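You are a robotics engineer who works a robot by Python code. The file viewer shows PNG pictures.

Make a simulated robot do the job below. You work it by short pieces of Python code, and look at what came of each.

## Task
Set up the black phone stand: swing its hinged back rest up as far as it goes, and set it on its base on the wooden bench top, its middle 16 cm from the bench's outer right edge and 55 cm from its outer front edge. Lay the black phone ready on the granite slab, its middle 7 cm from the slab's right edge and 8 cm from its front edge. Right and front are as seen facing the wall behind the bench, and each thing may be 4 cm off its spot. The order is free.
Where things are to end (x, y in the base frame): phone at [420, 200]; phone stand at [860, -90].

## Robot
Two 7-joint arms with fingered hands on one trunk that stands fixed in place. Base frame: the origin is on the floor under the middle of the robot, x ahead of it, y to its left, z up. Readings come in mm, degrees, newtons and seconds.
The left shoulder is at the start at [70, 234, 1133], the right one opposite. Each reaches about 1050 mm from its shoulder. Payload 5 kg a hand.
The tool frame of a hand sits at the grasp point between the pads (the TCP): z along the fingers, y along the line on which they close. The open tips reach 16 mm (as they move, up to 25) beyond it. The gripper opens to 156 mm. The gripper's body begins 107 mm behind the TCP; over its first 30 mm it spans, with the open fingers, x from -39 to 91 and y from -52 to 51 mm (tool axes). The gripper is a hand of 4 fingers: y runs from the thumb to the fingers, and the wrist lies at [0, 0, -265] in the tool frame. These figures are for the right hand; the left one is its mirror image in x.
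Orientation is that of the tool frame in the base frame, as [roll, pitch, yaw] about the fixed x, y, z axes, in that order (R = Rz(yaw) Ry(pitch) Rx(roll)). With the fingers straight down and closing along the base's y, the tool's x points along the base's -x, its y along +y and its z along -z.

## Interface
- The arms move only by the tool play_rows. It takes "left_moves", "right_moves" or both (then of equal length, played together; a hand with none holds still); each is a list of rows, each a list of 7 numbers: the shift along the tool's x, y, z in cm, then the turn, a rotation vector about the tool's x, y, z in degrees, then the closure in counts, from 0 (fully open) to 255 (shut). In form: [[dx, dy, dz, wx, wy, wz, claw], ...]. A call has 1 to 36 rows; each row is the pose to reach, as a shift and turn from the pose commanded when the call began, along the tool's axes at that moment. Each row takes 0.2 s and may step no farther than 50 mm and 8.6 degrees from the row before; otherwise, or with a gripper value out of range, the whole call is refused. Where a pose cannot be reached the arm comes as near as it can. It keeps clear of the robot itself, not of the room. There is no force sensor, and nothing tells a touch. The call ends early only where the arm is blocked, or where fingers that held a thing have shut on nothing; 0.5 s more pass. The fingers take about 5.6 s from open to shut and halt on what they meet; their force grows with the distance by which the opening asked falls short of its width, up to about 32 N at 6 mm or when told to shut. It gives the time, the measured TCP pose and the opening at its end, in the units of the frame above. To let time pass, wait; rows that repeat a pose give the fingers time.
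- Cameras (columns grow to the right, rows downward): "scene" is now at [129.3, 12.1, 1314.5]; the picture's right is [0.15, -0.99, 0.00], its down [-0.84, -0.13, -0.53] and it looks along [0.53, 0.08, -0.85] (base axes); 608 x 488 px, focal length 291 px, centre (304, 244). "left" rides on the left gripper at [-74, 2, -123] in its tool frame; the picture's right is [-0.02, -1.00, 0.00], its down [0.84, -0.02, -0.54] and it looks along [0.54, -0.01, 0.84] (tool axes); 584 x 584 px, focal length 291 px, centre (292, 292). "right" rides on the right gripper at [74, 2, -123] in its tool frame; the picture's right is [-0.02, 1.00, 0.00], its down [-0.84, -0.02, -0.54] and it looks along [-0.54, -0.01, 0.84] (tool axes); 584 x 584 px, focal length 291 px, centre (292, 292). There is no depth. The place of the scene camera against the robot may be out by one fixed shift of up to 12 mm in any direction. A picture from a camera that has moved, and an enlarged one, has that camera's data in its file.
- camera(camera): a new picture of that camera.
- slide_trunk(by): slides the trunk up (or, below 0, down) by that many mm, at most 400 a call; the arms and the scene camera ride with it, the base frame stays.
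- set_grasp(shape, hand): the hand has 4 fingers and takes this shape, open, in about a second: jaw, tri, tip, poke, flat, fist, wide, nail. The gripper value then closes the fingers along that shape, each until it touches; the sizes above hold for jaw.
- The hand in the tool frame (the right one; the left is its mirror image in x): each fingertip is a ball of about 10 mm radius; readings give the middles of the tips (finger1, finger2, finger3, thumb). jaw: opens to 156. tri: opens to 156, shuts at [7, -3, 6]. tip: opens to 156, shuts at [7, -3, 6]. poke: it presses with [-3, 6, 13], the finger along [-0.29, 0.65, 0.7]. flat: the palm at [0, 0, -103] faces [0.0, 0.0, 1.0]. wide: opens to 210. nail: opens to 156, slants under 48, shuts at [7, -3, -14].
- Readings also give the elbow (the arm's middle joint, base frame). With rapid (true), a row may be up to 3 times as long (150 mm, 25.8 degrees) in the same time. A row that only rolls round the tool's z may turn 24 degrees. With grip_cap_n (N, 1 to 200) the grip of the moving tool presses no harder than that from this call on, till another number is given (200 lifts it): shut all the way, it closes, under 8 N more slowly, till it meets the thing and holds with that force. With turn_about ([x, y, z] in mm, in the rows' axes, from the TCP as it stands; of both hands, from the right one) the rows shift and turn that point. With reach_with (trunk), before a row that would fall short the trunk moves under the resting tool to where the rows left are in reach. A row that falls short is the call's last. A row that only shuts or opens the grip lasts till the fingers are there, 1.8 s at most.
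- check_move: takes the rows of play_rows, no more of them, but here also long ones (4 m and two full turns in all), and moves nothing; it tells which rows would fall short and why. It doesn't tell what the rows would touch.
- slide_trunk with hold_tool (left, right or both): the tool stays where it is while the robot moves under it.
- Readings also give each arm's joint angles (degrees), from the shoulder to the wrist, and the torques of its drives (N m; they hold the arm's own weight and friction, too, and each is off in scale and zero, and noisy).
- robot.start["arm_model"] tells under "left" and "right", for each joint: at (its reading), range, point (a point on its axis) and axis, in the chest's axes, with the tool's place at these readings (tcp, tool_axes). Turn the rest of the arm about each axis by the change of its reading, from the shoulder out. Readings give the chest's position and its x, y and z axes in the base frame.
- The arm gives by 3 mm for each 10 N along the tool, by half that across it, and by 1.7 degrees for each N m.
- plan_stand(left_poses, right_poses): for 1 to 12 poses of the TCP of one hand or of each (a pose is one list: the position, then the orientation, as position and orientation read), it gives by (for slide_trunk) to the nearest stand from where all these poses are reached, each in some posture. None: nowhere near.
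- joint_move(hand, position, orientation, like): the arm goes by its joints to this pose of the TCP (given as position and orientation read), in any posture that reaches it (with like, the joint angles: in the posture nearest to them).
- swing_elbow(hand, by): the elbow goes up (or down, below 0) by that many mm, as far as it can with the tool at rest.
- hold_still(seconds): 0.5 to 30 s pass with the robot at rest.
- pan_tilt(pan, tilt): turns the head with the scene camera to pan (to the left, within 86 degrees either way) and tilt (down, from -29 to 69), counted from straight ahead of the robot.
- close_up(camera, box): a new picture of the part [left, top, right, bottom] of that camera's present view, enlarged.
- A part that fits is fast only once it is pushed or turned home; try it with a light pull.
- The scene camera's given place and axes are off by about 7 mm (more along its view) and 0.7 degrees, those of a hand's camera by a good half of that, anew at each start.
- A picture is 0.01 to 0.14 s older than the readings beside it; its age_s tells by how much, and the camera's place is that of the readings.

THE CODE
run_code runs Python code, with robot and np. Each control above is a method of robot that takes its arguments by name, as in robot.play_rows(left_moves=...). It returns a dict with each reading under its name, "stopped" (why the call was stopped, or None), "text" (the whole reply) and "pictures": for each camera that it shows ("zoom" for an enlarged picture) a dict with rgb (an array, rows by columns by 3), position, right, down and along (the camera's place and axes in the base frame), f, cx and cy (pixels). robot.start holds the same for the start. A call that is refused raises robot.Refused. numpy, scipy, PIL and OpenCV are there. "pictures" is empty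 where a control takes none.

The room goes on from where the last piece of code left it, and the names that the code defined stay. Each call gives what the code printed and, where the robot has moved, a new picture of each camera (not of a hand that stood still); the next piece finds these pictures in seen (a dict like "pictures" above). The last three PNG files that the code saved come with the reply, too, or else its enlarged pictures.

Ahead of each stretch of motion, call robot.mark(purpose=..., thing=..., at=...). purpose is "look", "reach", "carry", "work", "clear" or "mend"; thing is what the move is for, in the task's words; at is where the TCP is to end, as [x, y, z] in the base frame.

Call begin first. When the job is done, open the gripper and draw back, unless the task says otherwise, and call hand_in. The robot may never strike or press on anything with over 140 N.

Request:
begin()

```text
The code runs in /workdir/runs/start0.
clock: 0.0
left_position: [645.5, 364.7, 996.7]
left_orientation: [-179.9, 0.0, -179.9]
left_gripper_width: 155.8
left_shape: jaw
left_fingertips: [[-22.4, 87.4, 5.8], [22.9, 88.9, 5.9], [21.0, -88.9, 6.7], [-22.5, -88.3, 5.9]]
left_joint angles: [72.9, 55.8, -47.8, 79.6, -105.7, 115.1, -73.3]
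left_joint torques: [26.51, 1.98, 10.91, 4.37, 1.22, 0.26, -0.21]
left_elbow: [285.3, 507.9, 1091.4]
right_position: [686.2, -276.5, 1016.2]
right_orientation: [-180.0, 0.1, -180.0]
right_gripper_width: 155.9
right_shape: jaw
right_fingertips: [[21.9, 86.6, 6.4], [-22.4, 86.7, 6.1], [-22.6, -87.0, 5.7], [22.3, -86.4, 6.8]]
right_joint angles: [80.1, 45.2, -57.8, 91.6, 83.0, -115.2, -47.2]
right_joint torques: [29.2, 1.33, 13.46, 1.86, -1.15, -0.04, -0.03]
right_elbow: [335.8, -462.4, 1105.4]
trunk travel left (down, up): [-519.0, 421.0]
chest position: [-0.2, -0.1, 1132.6]
chest axes: [[1.0, -0.0002, -0.0002], [0.0002, 1.0, -0.0001], [0.0002, 0.0001, 1.0]]
head pan, tilt: [8.7, 57.7]
at 0 s; pictures: scene, right, left
```

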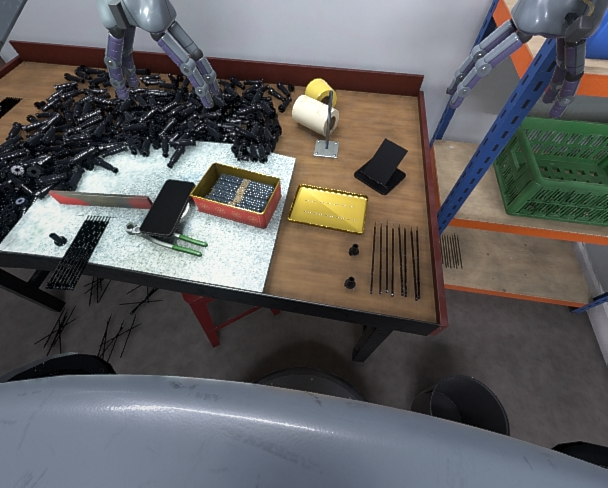

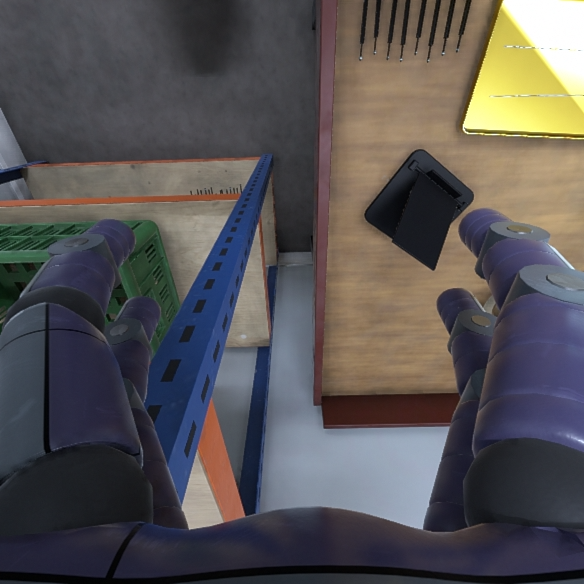

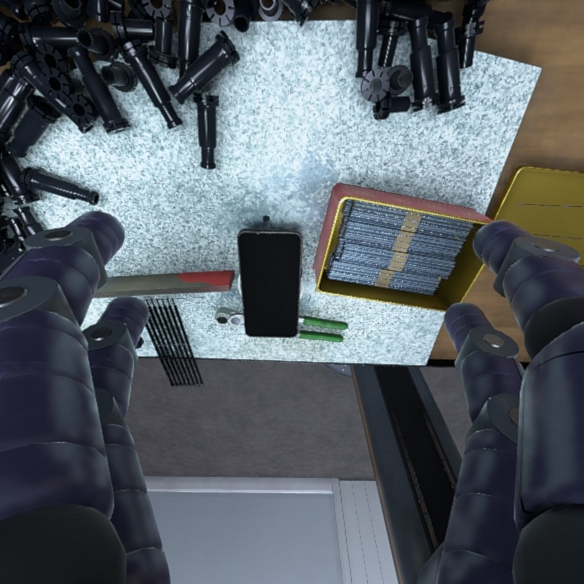

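```python
from PIL import Image
import json
print(robot.start.keys())
for k,v in robot.start['pictures'].items():
    print(k,{a:b for a,b in v.items() if a!='rgb'})
print(robot.start['arm_model'])
P0=robot.start['pictures']
def sv(p,name):
    Image.fromarray(np.asarray(p['rgb']).astype(np.uint8)).save(name)
def zoom(cam,box,name):
    r=robot.close_up(camera=cam,box=box)
    p=r['pictures']['zoom']; sv(p,name); return p
z1=zoom('scene',[340,120,430,210],'z1.png')
z2=zoom('right',[350,135,490,275],'z2.png')
z3=zoom('scene',[115,165,225,275],'z3.png')
print({a:b for a,b in z1.items() if a!='rgb'}, z1['rgb'].shape)
```

```text
dict_keys(['stopped', 'text', 'clock', 'left_position', 'left_orientation', 'left_gripper_width', 'left_shape', 'left_fingertips', 'left_joint angles', 'left_joint torques', 'left_elbow', 'right_position', 'right_orientation', 'right_gripper_width', 'right_shape', 'right_fingertips', 'right_joint angles', 'right_joint torques', 'right_elbow', 'trunk travel left (down, up)', 'chest position', 'chest axes', 'head pan, tilt', 'pictures', 'arm_model'])
scene {'position': array([ 129.3,   12.1, 1314.5]), 'right': array([ 0.1512, -0.9885,  0.    ]), 'down': array([-0.8354, -0.1278, -0.5346]), 'along': array([ 0.5285,  0.0808, -0.8451]), 'f': 290.7, 'cx': 304.0, 'cy': 244.0, 'age_s': 0.035}
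right {'position': array([ 612.3, -274.2, 1138.9]), 'right': array([ 0.0227,  0.9997, -0.0017]), 'down': array([ 0.8384, -0.0181,  0.5448]), 'along': array([ 0.5446, -0.0139, -0.8386]), 'f': 291.0, 'cx': 292.0, 'cy': 292.0, 'age_s': 0.045}
left {'position': array([ 717.9,  366.3, 1121. ]), 'right': array([ 2.280e-02, -9.997e-01, -3.000e-04]), 'down': array([-0.8383, -0.0194,  0.545 ]), 'along': array([-0.5448, -0.0121, -0.8385]), 'f': 291.0, 'cx': 292.0, 'cy': 292.0, 'age_s': 0.039}
{'left': {'at': [72.91, 55.81, -47.84, 79.63, -105.73, 115.08, -73.27], 'range': [[-66.0, 170.0], [-23.0, 147.0], [-147.0, 147.0], [2.0, 144.0], [-164.0, 164.0], [-115.0, 115.0], [-172.0, 172.0]], 'point': [[69.8, 156.9, 0.1], [69.8, 233.5, 0.1], [126.4, 320.7, -17.3], [284.3, 510.5, -42.7], [414.2, 504.4, 6.6], [643.9, 364.5, 128.5], [643.9, 364.5, 73.5]], 'axis': [[0.0, -1.0, -0.0001], [0.2937, 0.0, 0.9559], [-0.5371, -0.8272, 0.165], [0.313, -0.3771, -0.8717], [-0.8672, 0.2609, -0.4242], [0.288, 0.9576, 0.0001], [-0.0004, 0.0001, 1.0]], 'slides': [False, False, False, False, False, False, False], 'tcp': [644.0, 364.5, -136.1], 'tool_axes': [[-1.0, 0.0002, -0.0004], [0.0002, 1.0, -0.0001], [0.0004, -0.0001, -1.0]]}, 'right': {'at': [80.09, 45.19, -57.77, 91.56, 83.0, -115.17, -47.2], 'range': [[-66.0, 170.0], [-23.0, 147.0], [-147.0, 147.0], [2.0, 144.0], [-164.0, 164.0], [-115.0, 115.0], [-172.0, 172.0]], 'point': [[69.8, -157.0, 0.1], [69.8, -233.6, 0.1], [143.0, -308.4, -12.7], [336.2, -463.4, -28.6], [449.3, -402.9, 25.3], [686.2, -275.9, 147.5], [686.2, -276.0, 92.5]], 'axis': [[0.0, -1.0, -0.0001], [-0.1719, 0.0, -0.9851], [0.6942, -0.7095, -0.1212], [-0.2273, -0.3758, 0.8984], [0.6638, 0.6152, 0.4253], [0.6795, -0.7337, 0.0006], [0.0005, -0.0004, -1.0]], 'slides': [False, False, False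, False, False, False, False], 'tcp': [686.3, -276.0, -117.1], 'tool_axes': [[-1.0, -0.0001, -0.0005], [-0.0001, 1.0, -0.0004], [0.0005, -0.0004, -1.0]]}}
{'position': array([ 129.3,   12.1, 1314.5]), 'right': array([ 0.1512, -0.9885,  0.    ]), 'down': array([-0.8354, -0.1278, -0.5346]), 'along': array([ 0.5285,  0.0808, -0.8451]), 'f': 1576.4, 'cx': -135.2, 'cy': 672.4, 'age_s': 0.035} (488, 608, 3)
at 0 s; pictures: z1.png, z2.png, z3.png
```

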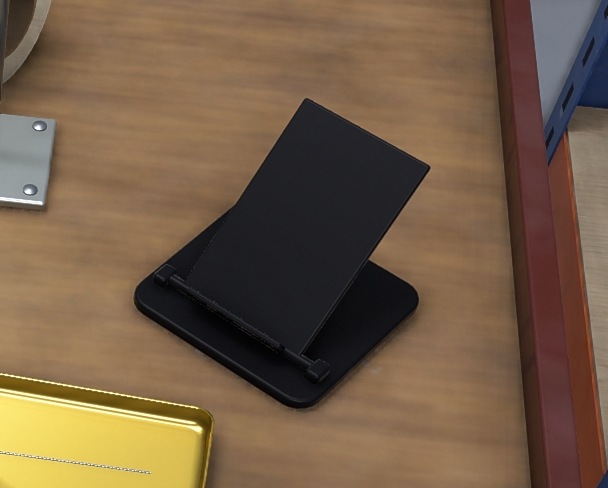

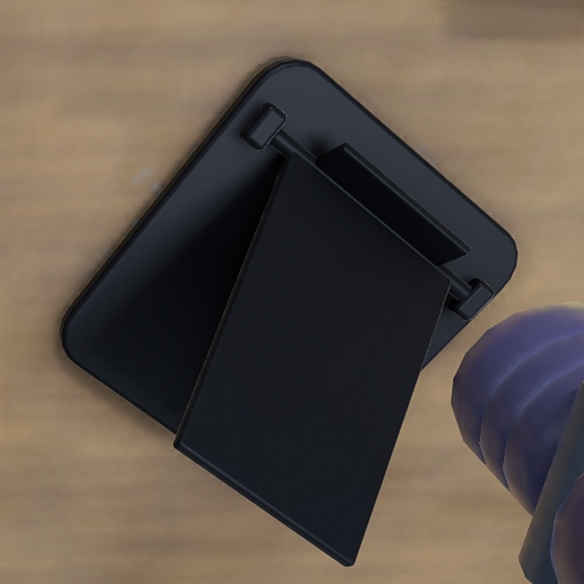

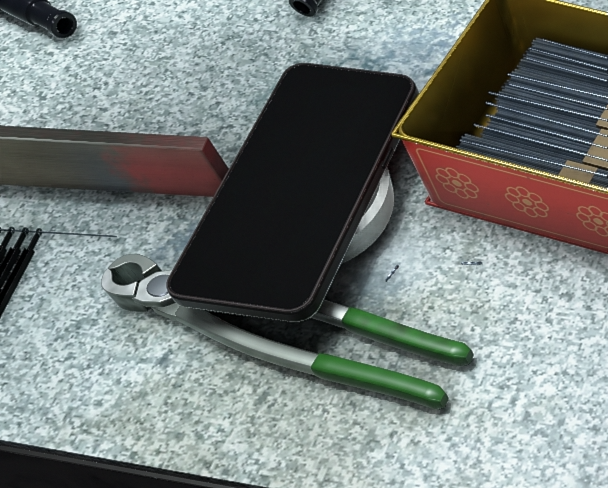

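```python
z4=zoom('left',[195,200,355,360],'z4.png')
z5=zoom('scene',[270,60,440,196],'z5.png')
z6=zoom('scene',[150,150,350,310],'z6.png')
for z in (z1,z2,z3,z4,z5,z6): print(z['f'],z['cx'],z['cy'],z['rgb'].shape)
```

```text
1576.4 -135.2 672.4 (488, 608, 3)
1213.8 -241.9 654.9 (584, 584, 3)
1289.8 898.5 350.5 (488, 608, 3)
1062.1 354.1 335.8 (584, 584, 3)
1039.8 121.6 658.9 (488, 608, 3)
883.8 468.2 286.6 (488, 608, 3)
at 0 s; pictures: z4.png, z5.png, z6.png
```

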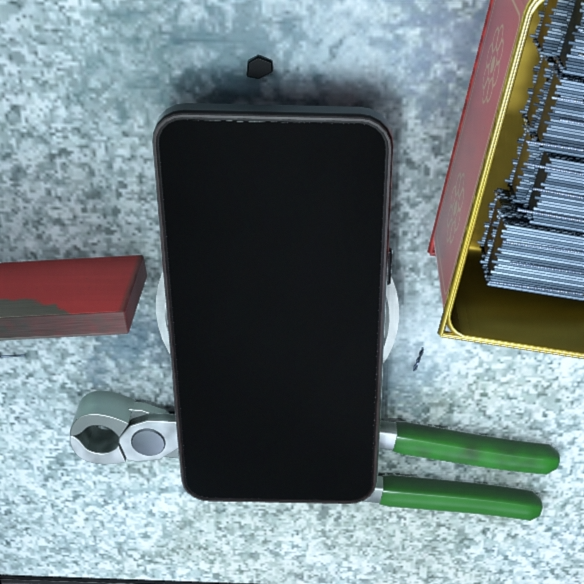

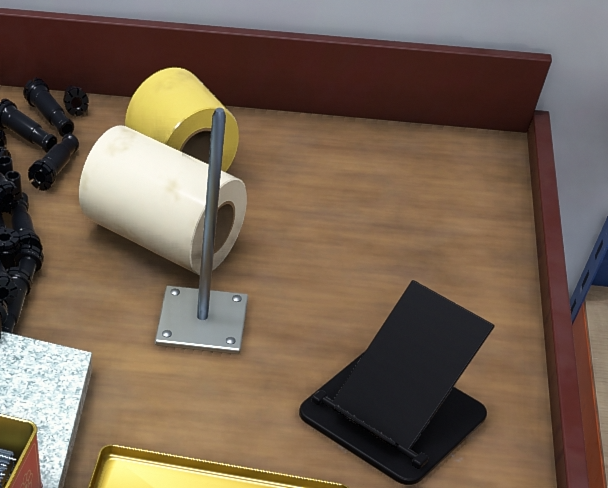

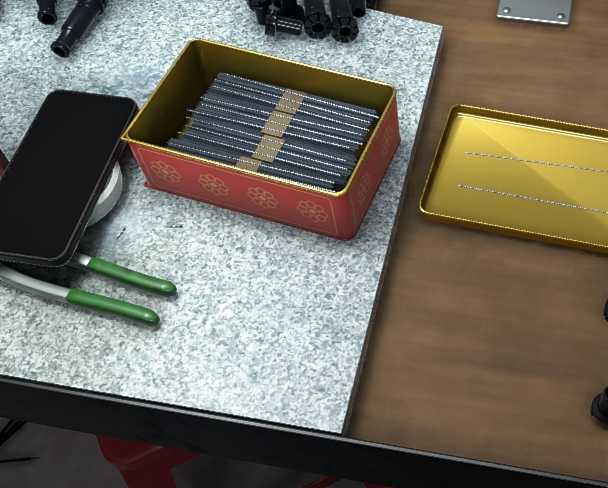

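```python
def ray(p,uv):
    d=np.array(p['along'])+np.array(p['right'])*(uv[0]-p['cx'])/p['f']+np.array(p['down'])*(uv[1]-p['cy'])/p['f']
    return np.array(p['position'],float),d/np.linalg.norm(d)
def tri(*obs):
    A=np.zeros((3,3));b=np.zeros(3);rs=[]
    for p,uv in obs:
        o,d=ray(p,uv);M=np.eye(3)-np.outer(d,d);A+=M;b+=M@o;rs.append((o,M))
    x=np.linalg.solve(A,b)
    return x.round(1),[round(float(np.linalg.norm(M@(x-o))),1) for o,M in rs]
def onz(p,uv,z):
    o,d=ray(p,uv);return (o+d*(z-o[2])/d[2]).round(1)
def proj(p,X):
    v=np.array(X)-p['position'];a=v@p['along']
    return np.array([p['cx']+p['f']*(v@p['right'])/a,p['cy']+p['f']*(v@p['down'])/a])
S,R,L=P0['scene'],P0['right'],P0['left']
print('top L',tri((z1,(305,98)),(z2,(353,566))))
print('top R',tri((z1,(431,166)),(z2,(175,446))))
print('hinge L',tri((z1,(165,271)),(z2,(475,297))))
print('hinge R',tri((z1,(318,369)),(z2,(265,124))))
print('base near',tri((z1,(299,403)),(z2,(290,63))))
print('base right',tri((z1,(417,296)),(z2,(63,343))))
print('base left',tri((z1,(137,294)),(z2,(516,255))))
print('phone FL',tri((z3,(292,66)),(z4,(163,123))))
print('phone FR',tri((z3,(411,80)),(z4,(383,125))))
print('phone NL',tri((z3,(171,296)),(z4,(189,494))))
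print('phone NR',tri((z3,(305,309)),(z4,(371,496))))
print('plier tip1',tri((z3,(470,353)),(z4,(557,459))))
print('plier tip2',tri((z3,(446,397)),(z4,(540,505))))
print('plier pivot',tri((z3,(160,287)),(z4,(148,441))))
print('tin corner',tri((z3,(394,133)),(z4,(441,334))))
print('tin corner bottom',tri((z3,(427,203)),(z4,(430,252))))
print('slab FR',tri((S,(296,157)),(L,(541,68))))
print('slab NR',tri((S,(264,291)),(L,(427,365))))
print('bar top',tri((z3,(207,138)),(z4,(141,256))),tri((z3,(200,148)),(z4,(128,314))))
print('bench FR inner',tri((S,(419,97)),(R,(324,396))))
print('lid corner',tri((z1,(211,412)),(R,(464,131))))
```

```text
top L (array([ 791.6, -101. ,  821.4]), [0.9, 0.9])
top R (array([ 752.6, -159.6,  820.3]), [1.2, 1.2])
hinge L (array([733.4, -48.5, 755.4]), [2.7, 2.7])
hinge R (array([ 680.9, -124.7,  753.3]), [2.5, 2.5])
base near (array([ 665.7, -117.7,  745. ]), [2.4, 2.4])
base right (array([ 748.3, -175.5,  744.5]), [1.5, 1.5])
base left (array([722.2, -36.1, 749.1]), [2.5, 2.5])
phone FL (array([587.6, 423.9, 794.9]), [1.6, 1.6])
phone FR (array([587.8, 353.8, 794.6]), [0.3, 0.3])
phone NL (array([431.1, 423.2, 795.2]), [3.9, 3.9])
phone NR (array([432.3, 351.4, 797.4]), [2.0, 2.0])
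plier tip1 (array([433.3, 273.9, 774.4]), [0.8, 0.8])
plier tip2 (array([407.4, 277.6, 774.1]), [1.1, 1.1])
plier pivot (array([444.7, 442. , 779.6]), [2.8, 2.8])
tin corner (array([526.3, 331.9, 822.8]), [1.3, 1.3])
tin corner bottom (array([526.6, 332.4, 766.4]), [1.0, 1.0])
slab FR (array([750.6, 128. , 766.7]), [1.8, 1.8])
slab NR (array([346.7, 126.6, 771. ]), [0.0, 0.0])
bar top (array([533.1, 441.9, 792.5]), [5.1, 5.1]) (array([518.3, 441.2, 801.9]), [0.6, 0.6])
bench FR inner (array([1102.4, -223.2,  763.5]), [2.3, 2.3])
lid corner (array([645.3, -74.5, 754.4]), [2.0, 2.0])
at 0 s; pictures: none, as the robot has not moved
```

```python
z7=zoom('scene',[95,20,235,132],'z7.png')
z8=zoom('scene',[435,10,595,138],'z8.png')
z9=zoom('left',[290,170,510,390],'z9.png')
for h in ('left','right'):
    print(h, robot.start[h+'_position'])
print('tin near right bottom', onz(z6,(350,239),767), 'top', onz(z6,(342,198),822))
print('tin near left bottom', onz(z6,(146,186),767), 'top', onz(z6,(122,137),822))
print('slab front', onz(z6,(0,374),767), onz(z6,(341,433),767), onz(z6,(443,26),767))
```

```text
left [645.5, 364.7, 996.7]
right [686.2, -276.5, 1016.2]
tin near right bottom [500.4 159.6 767. ] top [496.8 158.2 822. ]
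tin near left bottom [526.2 330.2 767. ] top [527.9 331.7 822. ]
slab front [352.3 372.9 767. ] [345.3 130.5 767. ] [742.9 128.9 767. ]
at 0 s; pictures: z7.png, z8.png, z9.png
```

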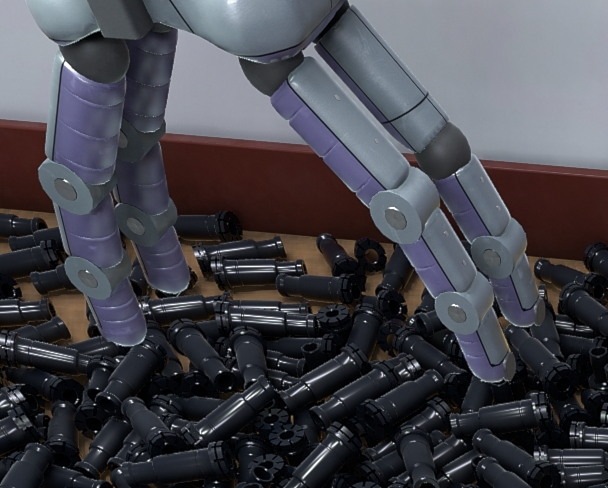

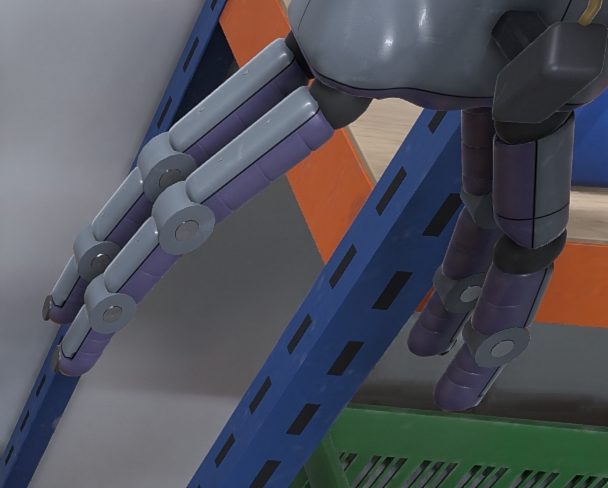

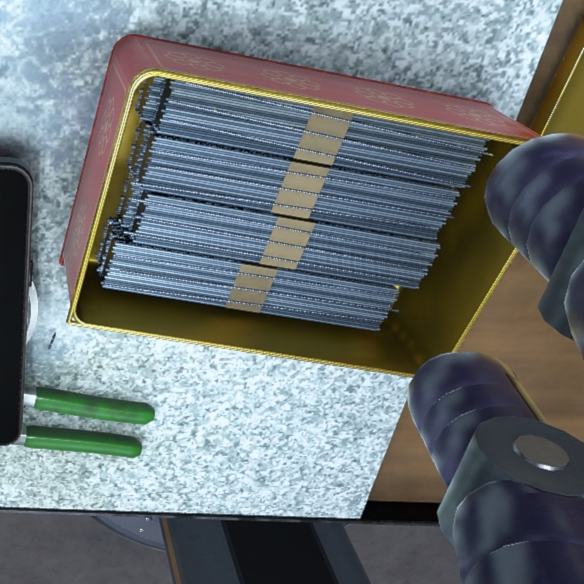

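```python
from scipy.spatial.transform import Rotation as Rot
import cv2
def Rm(o): return Rot.from_euler('xyz',o,degrees=True).as_matrix()
def tips(r,h):
    return np.array(r[h+'_position'])+np.array(r[h+'_fingertips'])@Rm(r[h+'_orientation']).T
def overlay(p,pts,name,rad=10,gamma=1.0):
    im=np.asarray(p['rgb']).astype(np.uint8).copy()
    if gamma!=1: im=(255*(im/255.)**gamma).astype(np.uint8)
    for X in pts:
        uv=proj(p,X);d=np.linalg.norm(X-p['position'])
        cv2.circle(im,tuple(int(round(a)) for a in uv),max(1,int(p['f']*rad/d)),(0,255,0),1)
    Image.fromarray(im).save(name)
overlay(z7,tips(robot.start,'left'),'o1.png')
overlay(z8,tips(robot.start,'right'),'o2.png')
overlay(L,tips(robot.start,'left'),'o3.png')
```

```text
at 0 s; pictures: o1.png, o2.png, o3.png
```

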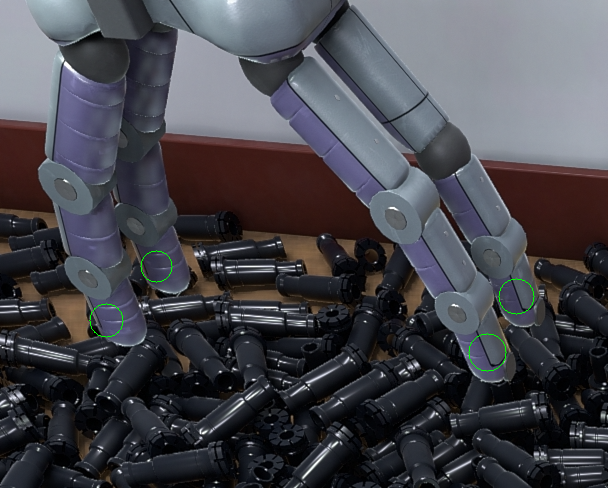

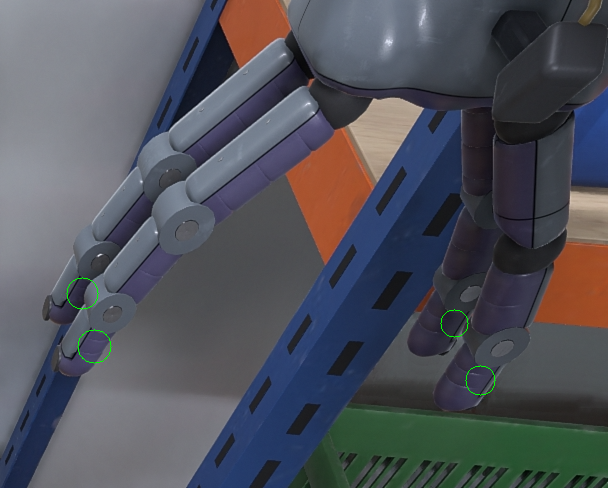

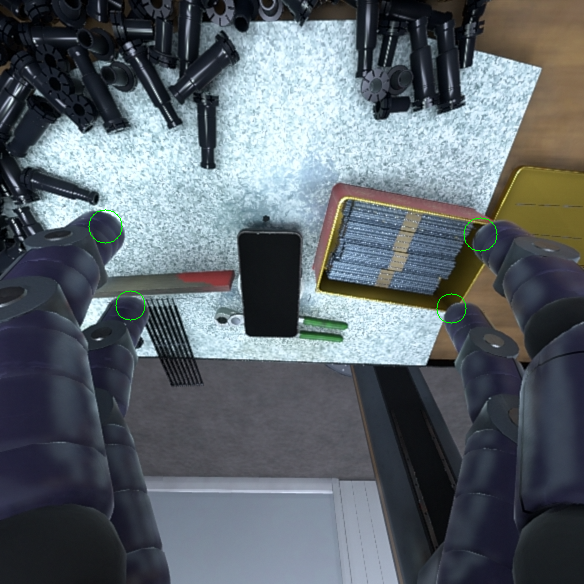

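```python
def up(p,name,k=2,gamma=0.7):
    im=np.asarray(p['rgb']).astype(np.uint8)
    im=(255*(im/255.)**gamma).astype(np.uint8)
    im=cv2.resize(im,None,fx=k,fy=k,interpolation=cv2.INTER_CUBIC)
    Image.fromarray(im).save(name);return im
up(S,'S.png');up(R,'R.png');up(L,'L.png');
```

```text
at 0 s; pictures: S.png, R.png, L.png
```

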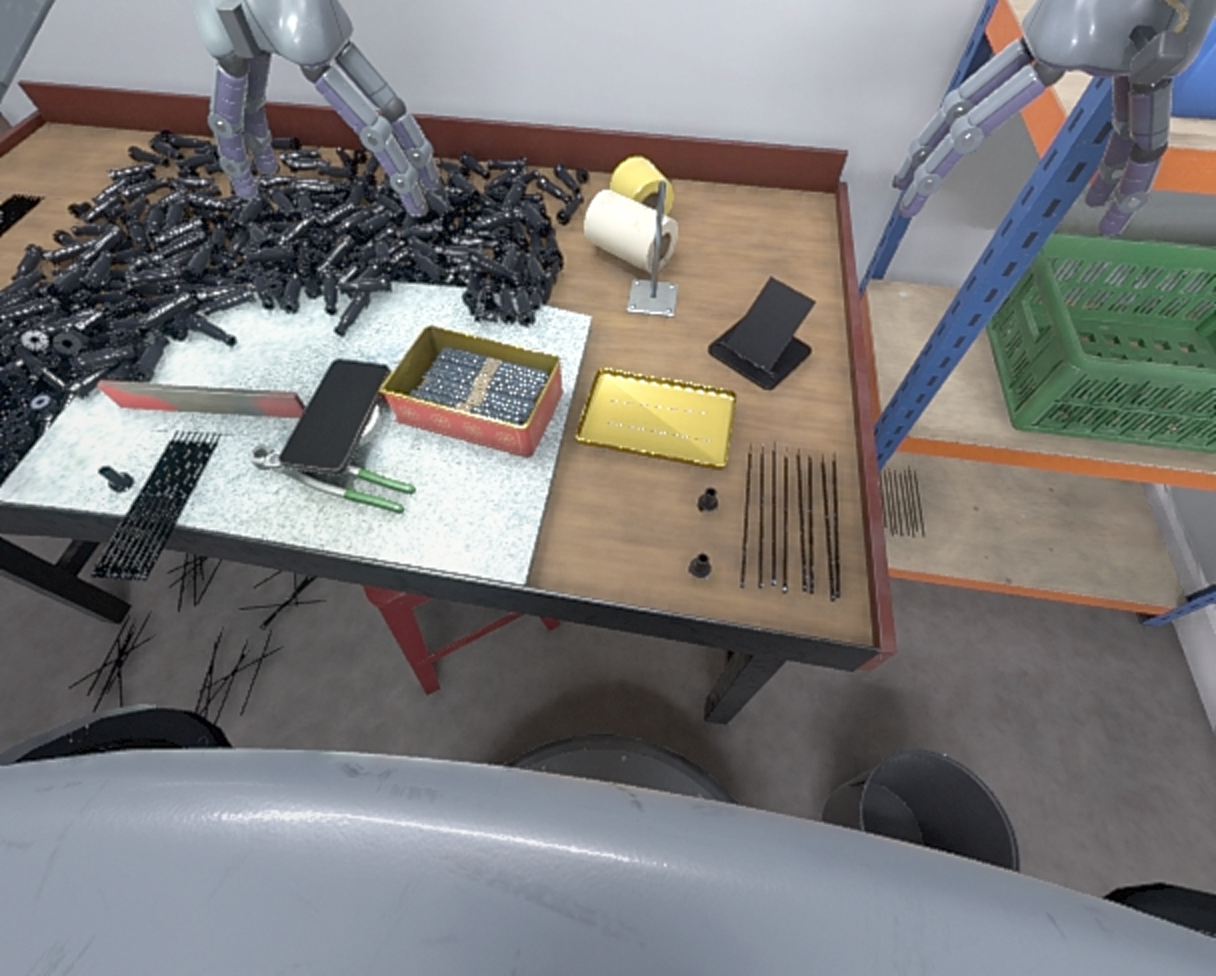

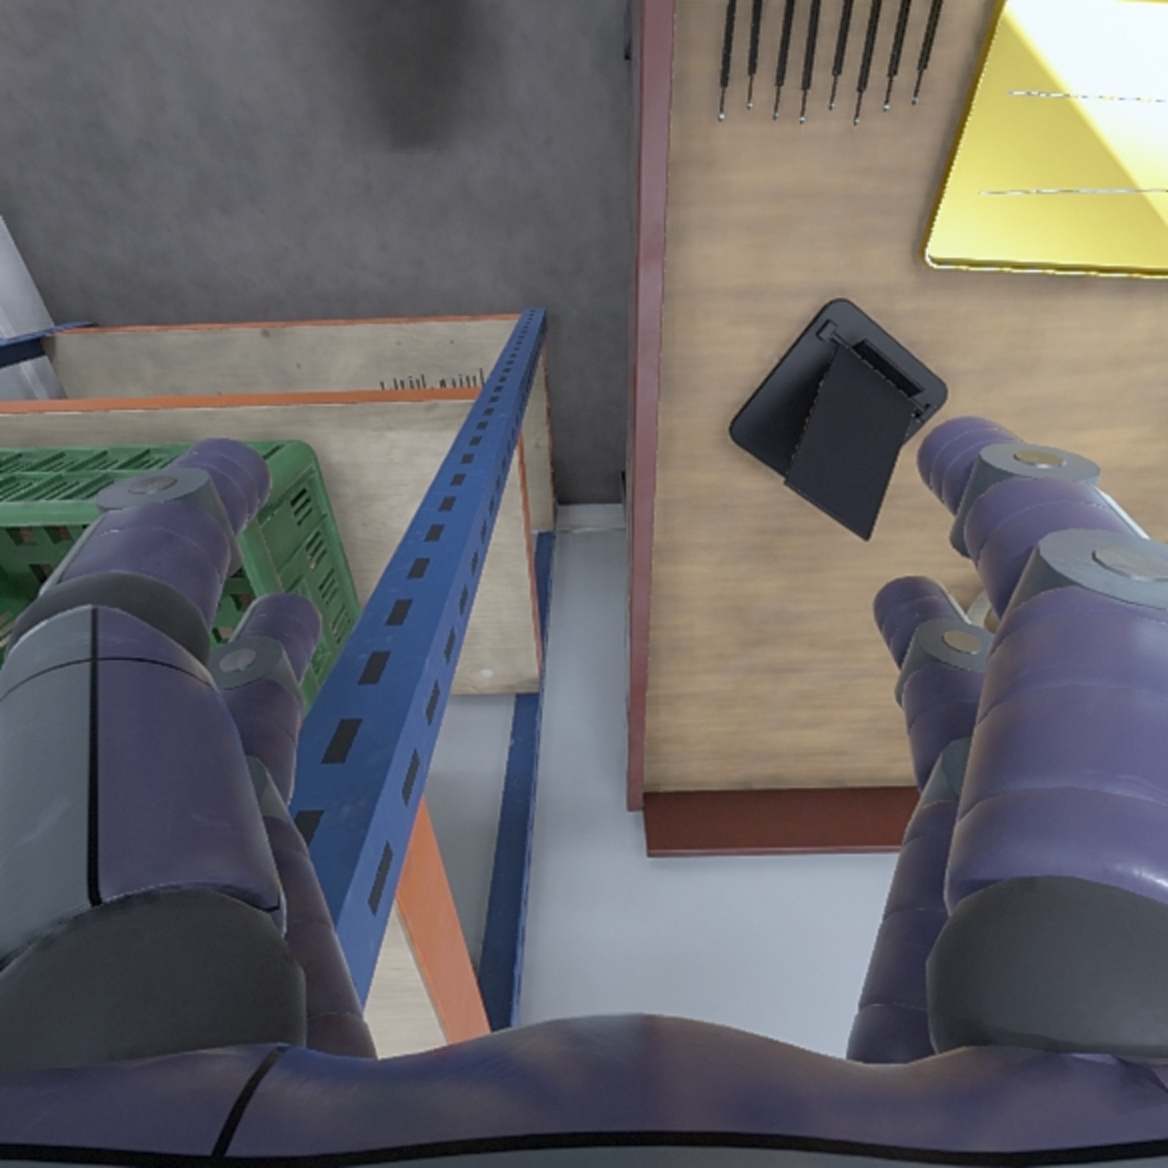

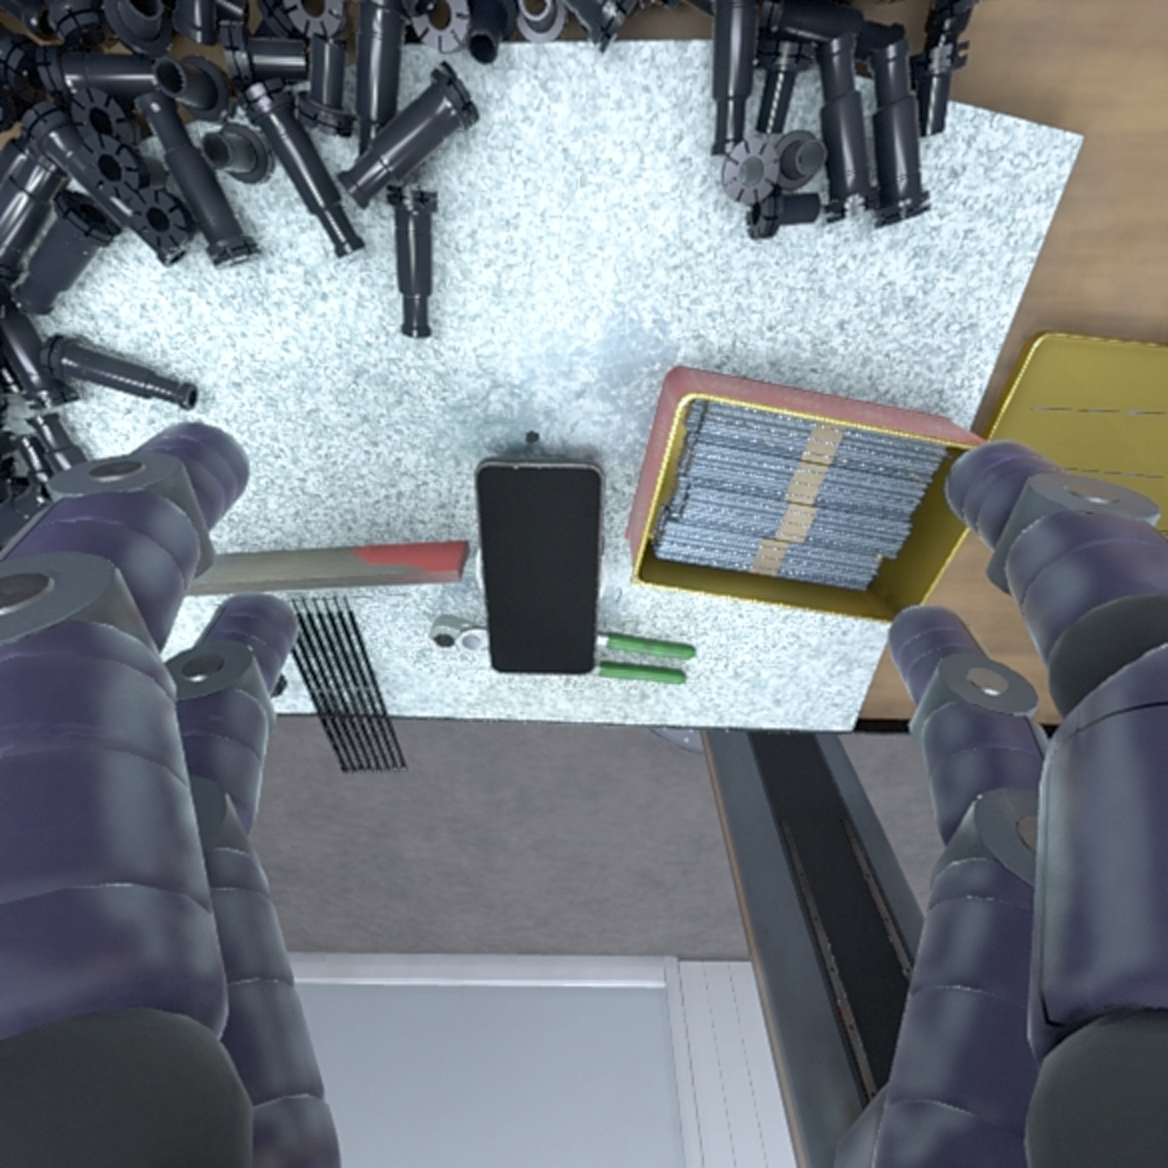

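```python
from scipy import ndimage as ndi, optimize as opt
def edgepts(p,a,b,n=30,w=4,sign=0,ch=None):
    im=np.asarray(p['rgb']).astype(float)
    g=im.mean(2) if ch is None else im@np.array(ch,float)
    a=np.array(a,float);b=np.array(b,float);t=(b-a)/np.linalg.norm(b-a);nn=np.array([-t[1],t[0]])
    out=[]
    for s in np.linspace(0,1,n):
        c=a+(b-a)*s;ks=np.arange(-w,w+.01,.25)
        pr=np.mean([ndi.map_coordinates(g,[(c+t*j)[1]+ks*nn[1],(c+t*j)[0]+ks*nn[0]],order=1,mode='nearest') for j in (-2,-1,0,1,2)],0)
        d=ndi.gaussian_filter1d(pr,2,order=1); d=np.abs(d) if sign==0 else d*sign
        i=np.argmax(d); lo=max(0,i-4);hi=min(len(d),i+5); ww=np.clip(d[lo:hi],0,None)**2
        out.append(c+nn*(ks[lo:hi]@ww/ww.sum()))
    return np.array(out)
def undist(p,uv,k):
    q=(np.array(uv,float)-[p['cx'],p['cy']])/p['f'];x=q.copy()
    for _ in range(20): x=q/(1+k*(x**2).sum(-1,keepdims=True))
    return x
def lineres(x):
    x=x-x.mean(0);v=np.linalg.svd(x)[2][1];return x@v
lines={'S_back':(S,np.vstack([edgepts(S,(14,41),(100,46),12),edgepts(S,(140,50),(158,52),3),edgepts(S,(212,56),(418,74),25)])),
'S_post':(S,edgepts(S,(444,208),(545,45),25,ch=[-1,0,1])),
'R_rail':(R,edgepts(R,(321,5),(314,398),30,ch=[1,-1,0])),
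'L_slab':(L,edgepts(L,(539,73),(492,195),20))}
for nme,(p,e) in lines.items():
    print(nme,(lineres(e)).round(1))
    print([(k,round(float(np.std(lineres(undist(p,e,k)))*p['f']),3)) for k in (0.02,0,-0.02,-0.04,-0.06,-0.08,-0.1)])
```

```text
S_back [ 0.1 -0.1  0.1 -0.  -0.1  0.1 -0.1 -0.1  0.2 -0.1 -0.1  0.2 -0.1  0.1
  0.3 -0.1  0.   0.1 -0.1 -0.1  0.1 -0.  -0.2 -0.   0.1 -0.1 -0.1  0.
  0.1 -0.1 -0.   0.1 -0.1 -0.1  0.1  0.1 -0.1  0.   0.2  0.1]
[(0.02, 0.525), (0, 0.11), (-0.02, 0.604), (-0.04, 1.367), (-0.06, 2.4), (-0.08, 3.975), (-0.1, 8.408)]
S_post [-0.  -0.  -0.  -0.1 -0.1  0.   0.  -0.1  0.1 -0.   0.1 -0.1  0.2 -0.
  0.2 -0.   0.1  0.1  0.   0.   0.   0.   0.1 -0.2 -0.2]
[(0.02, 0.084), (0, 0.106), (-0.02, 0.167), (-0.04, 0.265), (-0.06, 0.41), (-0.08, 0.626), (-0.1, 0.982)]
R_rail [ 0.2  0.3  0.   0.   0.  -0.  -0.  -0.1 -0.   0.2 -0.3 -0.1 -0.3 -0.
 -0.3 -0.1 -0.  -0.  -0.  -0.   0.2 -0.3 -0.1 -0.   0.2  0.2  0.1  0.2
 -0.  -0.1]
[(0.02, 0.129), (0, 0.15), (-0.02, 0.197), (-0.04, 0.264), (-0.06, 0.347), (-0.08, 0.449), (-0.1, 0.577)]
L_slab [-0.1 -0.1  0.   0.1  0.   0.   0.1 -0.1 -0.1 -0.1 -0.   0.   0.   0.
  0.   0.1  0.1 -0.1  0.  -0.2]
[(0.02, 0.087), (0, 0.087), (-0.02, 0.117), (-0.04, 0.192), (-0.06, 0.331), (-0.08, 0.591), (-0.1, 1.188)]
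at 0 s; pictures: none, as the robot has not moved
```

```python
# generic bundle adjustment: each camera has a fixed 6-dof error in its own axes
def corr(p,e):
    B=np.stack([p['right'],p['down'],p['along']],1); U,_,Vt=np.linalg.svd(B);B=U@Vt
    B2=B@Rot.from_rotvec(np.radians(e[3:6])).as_matrix()
    q=dict(p);q['position']=np.array(p['position'])+B@e[:3];q['right'],q['down'],q['along']=B2.T
    return q
nomL=np.array([[-22,88,6],[22,88,6],[22,-88,6],[-22,-88,6.]]);nomR=np.array([[22,87,6],[-22,87,6],[-22,-87,6],[22,-87,6.]])
TL=np.array(robot.start['left_position'])+nomL@Rm(robot.start['left_orientation']).T
TR=np.array(robot.start['right_position'])+nomR@Rm(robot.start['right_orientation']).T
known=[('s',z7,(169,276),TL[0]),('s',z7,(123,327),TL[1]),('s',z7,(492,364),TL[2]),('s',z7,(523,308),TL[3]),
('s',z8,(74,360),TR[0]),('s',z8,(62,308),TR[1]),('s',z8,(426,340),TR[2]),('s',z8,(454,393),TR[3]),
('l',L,(104,232),TL[0]),('l',L,(132,314),TL[1]),('l',L,(461,320),TL[2]),('l',L,(494,242),TL[3]),
('r',R,(479,229),TR[0]),('r',R,(454,305),TR[1]),('r',R,(143.5,313),TR[2]),('r',R,(115.5,239),TR[3])]
feat={
'topL':[('s',z1,(305,98)),('r',z2,(353,566))],
'topR':[('s',z1,(431,166)),('r',z2,(175,446))],
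'hingeL':[('s',z1,(165,271)),('r',z2,(475,297))],
'hingeR':[('s',z1,(318,369)),('r',z2,(265,124))],
'baseN':[('s',z1,(299,403)),('r',z2,(290,63))],
'baseR':[('s',z1,(417,296)),('r',z2,(63,343))],
'baseL':[('s',z1,(137,294)),('r',z2,(516,255))],
'phFL':[('s',z3,(290,67)),('l',z4,(163,125))],
'phFR':[('s',z3,(411,80)),('l',z4,(383,127))],
'phNL':[('s',z3,(170,294)),('l',z4,(187,494))],
'phNR':[('s',z3,(307,308)),('l',z4,(372,496))],
'pl1':[('s',z3,(470,353)),('l',z4,(557,459))],
'pl2':[('s',z3,(446,397)),('l',z4,(540,505))],
'plp':[('s',z3,(160,287)),('l',z4,(148,441))],
'tinT':[('s',z3,(394,133)),('l',z4,(441,334))],
'tinB':[('s',z3,(427,203)),('l',z4,(430,252))],
'slabFR':[('s',z6,(443,26)),('l',L,(541,68))],
'slabNR':[('s',z6,(341,433)),('l',z9,(360,518))],
'backTop':[('s',z5,(551,56)),('r',R,(324,428))],
'barT':[('s',z3,(207,138)),('l',z4,(130,315))],
'barT2':[('s',z3,(201,148)),('l',z4,(129,333))],
}
def BA(feat,known,extra=None,verbose=True):
    names=list(feat);ci={'s':0,'l':1,'r':2}
    x0=np.concatenate([np.zeros(18)]+[tri(*[(p,uv) for c,p,uv in feat[n]])[0] for n in names])
    def res(x):
        E=x[:18].reshape(3,6);X=x[18:].reshape(-1,3);r=[];cache={}
        def cp(c,p):
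            if id(p) not in cache: cache[id(p)]=corr(p,E[ci[c]])
            return cache[id(p)]
        for c,p,uv,T in known:
            q=cp(c,p);d=(T-q['position'])@q['along'];r+=list((proj(q,T)-uv)*d/p['f']/1.5)
        for n,T in zip(names,X):
            for c,p,uv in feat[n]:
                q=cp(c,p);d=(T-q['position'])@q['along'];r+=list((proj(q,T)-uv)*d/p['f']/max(0.7,1.2*d/p['f']))
        r+=list(E[0]/[8,8,12,.5,.5,.5])+list(E[1]/[3,3,4,.3,.3,.3])+list(E[2]/[3,3,4,.3,.3,.3])
        if extra: r+=extra(dict(zip(names,X)))
        return np.array(r)
    s=opt.least_squares(res,x0,loss='soft_l1')
    E=s.x[:18].reshape(3,6);X=dict(zip(names,s.x[18:].reshape(-1,3)))
    if verbose:
        print(E.round(2),'cost',s.cost)
        for n in names: print(n,X[n].round(1),tri(*[(corr(p,E[ci[c]]),uv) for c,p,uv in feat[n]])[1])
    return dict(zip('slr',E)),X
E,X=BA(feat,known)
```

```text
[[  1.32  -3.6  -15.92  -0.48   0.09  -0.18]
 [ -2.92  -3.69   5.23   0.19  -0.14  -0.16]
 [ -2.88   0.77  -3.03  -0.13   0.03   0.59]] cost 12.973856958094382
topL [ 791.3 -104.8  826.7] [0.1, 0.1]
topR [ 751.1 -163.7  826.9] [0.1, 0.1]
hingeL [734.  -51.5 759. ] [0.7, 0.7]
hingeR [ 680.3 -128.3  758.3] [0.1, 0.1]
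baseN [ 665.2 -121.2  749.7] [0.2, 0.2]
baseR [ 746.7 -179.4  750.6] [0.6, 0.6]
baseL [722.8 -38.9 752.6] [0.3, 0.3]
phFL [588.4 429.2 791.7] [0.5, 0.5]
phFR [589.6 358.3 791.6] [0.2, 0.2]
phNL [431.7 429.8 790. ] [1.1, 1.1]
phNR [433.6 356.2 791.4] [0.3, 0.3]
pl1 [434.3 278.5 766.9] [0.1, 0.1]
pl2 [407.9 282.3 766.1] [0.0, 0.0]
plp [444.6 448.4 773.5] [0.1, 0.1]
tinT [528.8 336.9 818.7] [0.2, 0.2]
tinB [528.4 337.3 760.9] [0.2, 0.2]
slabFR [753.4 129.6 758.5] [0.2, 0.2]
slabNR [343.9 130.5 759. ] [0.4, 0.4]
backTop [1138.9 -230.3  816.2] [0.2, 0.2]
barT [522.9 443.8 802.5] [0.5, 0.5]
barT2 [515.8 444.4 802.5] [0.1, 0.1]
at 0 s; pictures: none, as the robot has not moved
```

```python
cs=lambda p:corr(p,E['s']);cl=lambda p:corr(p,E['l']);cr=lambda p:corr(p,E['r'])
q=cl(z4)
for n,uv,z in [('ph left far',(155,150),790),('ph left near',(180,470),790),('ph right far',(392,150),790),('ph right near',(379,470),790),('ph far',(272,114),791),('ph near',(280,502),791),
  ('puck L',(156,312),780),('puck R',(399,315),780),('hex',(260,67),765)]:
    print(n,onz(q,uv,z))
q=cs(z6)
for n,uv,z in [('tin bot R',(340,238),760),('tin bot L',(150,188),760),('tin top R',(335,198),819),('tin top L',(125,140),819),('slab front',(0,374),760),('slab front',(341,433),760),('wood front',(400,448),745),('rail front',(200,452),745)]:
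    print(n,onz(q,uv,z))
q=cl(z9)
for n,uv,z in [('rail in',(400,502),745),('rail out',(400,522),745),('slab front',(100,510),760)]: print(n,onz(q,uv,z))
q=cs(z5)
print('rod base',onz(q,(203,317),750)); 
for z in (860,880,900): print('rod top',onz(q,(219,110),z))
print('roll',onz(q,(215,270),760),onz(q,(246,200),785),onz(q,(238,140),785))

cmd={h:[np.array(robot.start[h+'_position'],float),Rm(robot.start[h+'_orientation'])] for h in('left','right')}
def rows_for(h,poses,claws):
    p0,R0=cmd[h]
    if np.isscalar(claws): claws=[claws]*len(poses)
    return [list(map(float,R0.T@(p-p0)/10))+list(map(float,np.degrees(Rot.from_matrix(R0.T@Rr).as_rotvec())))+[float(c)] for (p,Rr),c in zip(poses,claws)]
def show(r,h='left'):
    print('stopped',r['stopped'],'t',r['clock'])
    for k in('position','orientation','gripper_width','fingertips','joint angles','joint torques','elbow'): print(' ',k,r.get(h+'_'+k))
    print('  chest',r.get('chest position'))
def play(h,poses,claws,**kw):
    r=robot.play_rows(**{h+'_moves':rows_for(h,poses,claws)},**kw)
    cmd[h]=[np.array(poses[-1][0],float),poses[-1][1]]
    show(r,h);return r
def ease(n):
    t=np.arange(1,n+1)/n;return t*t*(3-2*t)
def bez(P,s):
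    P=[np.array(a,float) for a in P]
    while len(P)>1: P=[a+(b-a)*s for a,b in zip(P[:-1],P[1:])]
    return P[0]
def slerp(Ra,Rb,s): return Ra@Rot.from_rotvec(Rot.from_matrix(Ra.T@Rb).as_rotvec()*s).as_matrix()
def Rz(a): return Rot.from_euler('z',a,degrees=True).as_matrix()
DOWN=np.diag([-1.,1,-1])
cw=lambda w:255*(1-w/156)
p0,R0=cmd['left']
path=[(bez([p0,(540,385,965),(471,393,930),(471,393,850)],s),slerp(R0,DOWN,s)) for s in ease(11)]
print(robot.check_move(left_moves=rows_for('left',path+[(np.array([471,393,794.]),DOWN),(np.array([430,330,850.]),DOWN),(np.array([378,206,770.]),Rz(-7)@DOWN)],cw(100)))['text'])
```

```text
ph left far [579.3 432.3 790. ]
ph left near [443.6 433.  790. ]
ph right far [581.2 354.8 790. ]
ph right near [445.7 354.1 790. ]
ph far [593.  393.7 791. ]
ph near [428.8 393.5 791. ]
puck L [510.8 438.9 780. ]
puck R [511.8 349.  780. ]
hex [599.4 399.5 765. ]
tin bot R [502.9 168.7 760. ]
tin bot L [527.3 332.8 760. ]
tin top R [497.6 164.  819. ]
tin top L [526.7 333.7 819. ]
slab front [349.7 381.3 760. ]
slab front [343.4 130.7 760. ]
wood front [344.6  90.6 745. ]
rail front [320.2 227.7 745. ]
rail in [345.2  98.4 745. ]
rail out [326.4  92.7 745. ]
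slab front [347.8 300.5 760. ]
rod base [818.8  47.8 750. ]
rod top [930.1  55.3 860. ]
rod top [895.8  53.4 880. ]
rod top [861.5  51.4 900. ]
roll [866.5  43.7 760. ] [928.9  25.9 785. ] [1014.7   40.8  785. ]
every row is in reach
left fingertips at the last pose, as now bent (base frame): [[409.0, 291.0, 764.0], [365.0, 297.0, 764.0], [344.0, 122.0, 764.0], [387.0, 117.0, 764.0]]
at 0 s; pictures: scene
```

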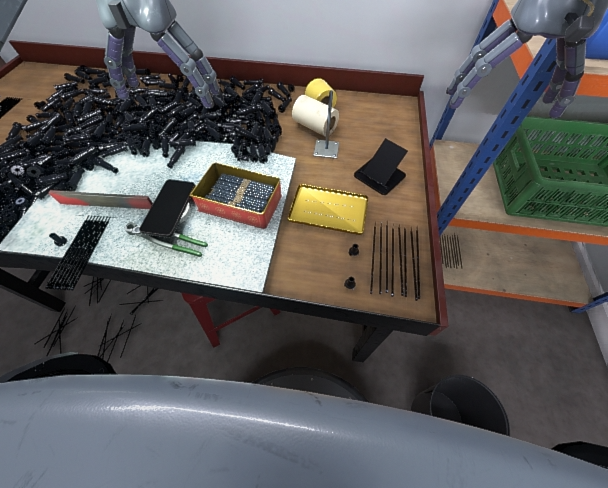

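```python
robot.mark(purpose='reach',thing='black phone',at=[468,393,796])
p0,R0=cmd['left']
n=11
path=[(bez([p0,(540,385,965),(468,393.5,930),(468,393.5,850)],s),slerp(R0,DOWN,s)) for s in ease(n)]
r1=play('left',path,np.linspace(cw(102)/n,cw(102),n))
L1=robot.camera(camera='left')['pictures']['left']
za=zoom('left',[130,60,450,380],'za.png')
zb=zoom('scene',[105,155,225,251],'zb.png')
```

```text
stopped None t 2.7
  position [466.4, 392.9, 849.4]
  orientation [-179.9, 0.0, -179.9]
  gripper_width 99.6
  fingertips [[-21.5, 59.0, 6.4], [21.7, 59.1, 6.9], [22.1, -59.7, 7.2], [-21.8, -59.9, 5.7]]
  joint angles [53.6, 92.7, -56.9, 114.5, -89.9, 86.4, -67.7]
  joint torques [14.66, 9.21, 11.98, 1.34, 1.41, 0.23, -0.3]
  elbow [86.3, 587.9, 1143.0]
  chest [-0.2, -0.1, 1132.8]
at 3 s; pictures: scene, left, za.png, zb.png
```

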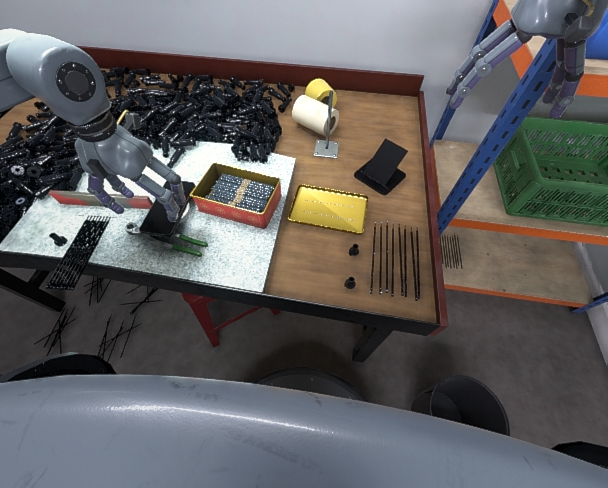

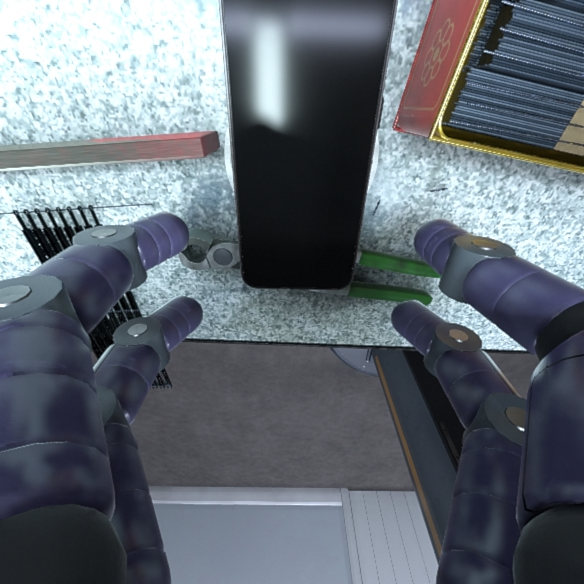

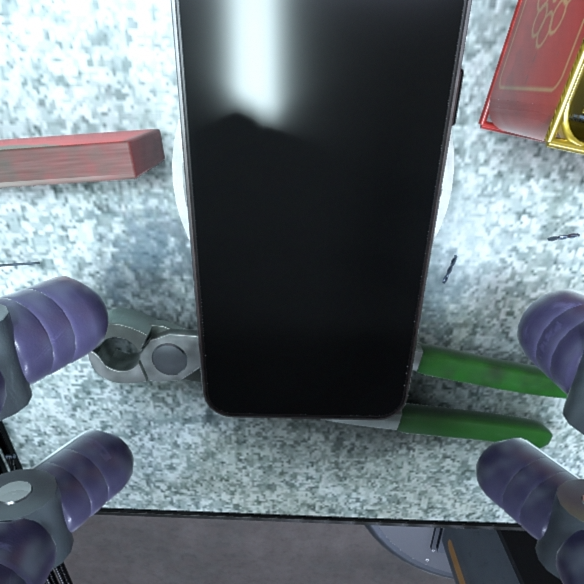

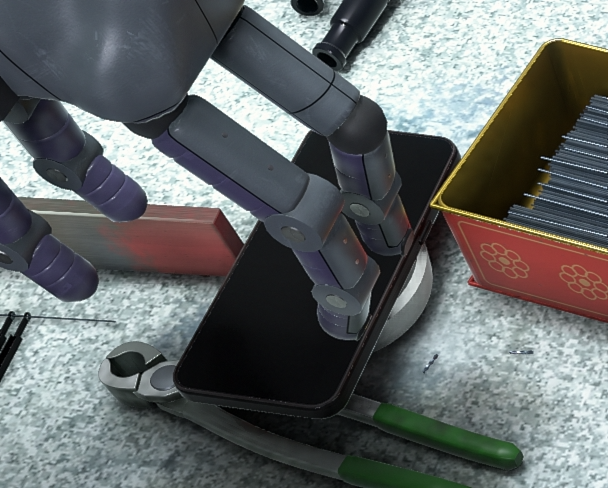

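```python
T1=np.array(r1['left_position'])+np.array([[-22,59.5,6.4],[22,59.5,6.4],[22,-59.5,6.4],[-22,-59.5,6.4]])@Rm(r1['left_orientation']).T
known+= [('s',zb,(127,201),T1[0]),('s',zb,(77,279),T1[1]),('s',zb,(339,319),T1[2]),('s',zb,(380,235),T1[3]),
 ('l',za,(73,311),T1[0]),('l',za,(103,460),T1[1]),('l',za,(506,468),T1[2]),('l',za,(552,323),T1[3])]
feat['phNL'].append(('l',za,(210,409)));feat['phNR'].append(('l',za,(400,412)))
feat['pl2'].append(('l',za,(549,434)));feat['plp'].append(('l',za,(170,358)))
feat['tinT'].append(('l',za,(549,145)));feat['tinB'].append(('l',za,(481,126)))
feat['barT'].append(('l',za,(134,142)));feat['barT2'].append(('l',za,(136,177)))
E,X=BA(feat,known)
q=cl(za);zt=np.mean([X[k][2] for k in('phNL','phNR','phFL','phFR')])
for n,uv,z in [('ph left far',(173,10),zt-1),('ph left near',(202,380),zt-1),('ph right far',(472,10),zt-1),('ph right near',(412,385),zt-1),('ph near',(300,417),zt),
  ('puck L',(171,170),780),('puck R',(455,170),780)]:
    print(n,onz(q,uv,z))
overlay(cs(zb),T1,'o1.png');overlay(cl(za),T1,'o2.png')
zc=zoom('scene',[150,200,210,248],'zc.png')
```

```text
[[  4.73  -1.1  -14.9   -0.25  -0.09  -0.33]
 [ -4.47  -1.99   5.63   0.28   0.28  -0.26]
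 [ -2.97   0.44  -3.15  -0.3    0.08   0.58]] cost 23.46556676969564
topL [ 791.7 -104.7  827.5] [0.1, 0.1]
topR [ 751.5 -163.6  827.6] [0.0, 0.0]
hingeL [734.5 -51.6 759.8] [0.6, 0.6]
hingeR [ 680.9 -128.4  759. ] [0.1, 0.1]
baseN [ 665.9 -121.3  750.4] [0.2, 0.2]
baseR [ 747.4 -179.2  751.3] [0.5, 0.5]
baseL [723.3 -39.  753.4] [0.3, 0.3]
phFL [587.3 428.2 792.6] [0.4, 0.4]
phFR [588.8 357.4 792.4] [0.1, 0.1]
phNL [430.8 428.4 790.3] [1.3, 1.0, 0.3]
phNR [432.7 354.7 791.8] [0.6, 0.2, 0.4]
pl1 [433.8 276.7 767.5] [0.0, 0.0]
pl2 [407.5 280.1 767. ] [0.2, 0.3, 0.5]
plp [443.8 446.4 773.9] [0.4, 0.1, 0.5]
tinT [527.6 335.7 819.3] [0.6, 0.4, 0.5]
tinB [527.7 335.8 761.9] [0.2, 0.4, 0.3]
slabFR [753.6 129.2 759.7] [0.0, 0.0]
slabNR [343.9 128.3 760. ] [0.6, 0.6]
backTop [1142.7 -229.5  816.2] [0.5, 0.5]
barT [522.4 442.4 803.1] [0.9, 0.5, 0.9]
barT2 [514.7 442.9 803.2] [0.1, 0.1, 0.1]
ph left far [553.3 431.1 790.8]
ph left near [443.7 430.7 790.8]
ph right far [555.7 352.7 790.8]
ph right near [443.8 351.9 790.8]
ph near [429.1 393.6 791.8]
puck L [513.6 437.6 780. ]
puck R [516.3 346.8 780. ]
at 3 s; pictures: o1.png, o2.png, zc.png
```

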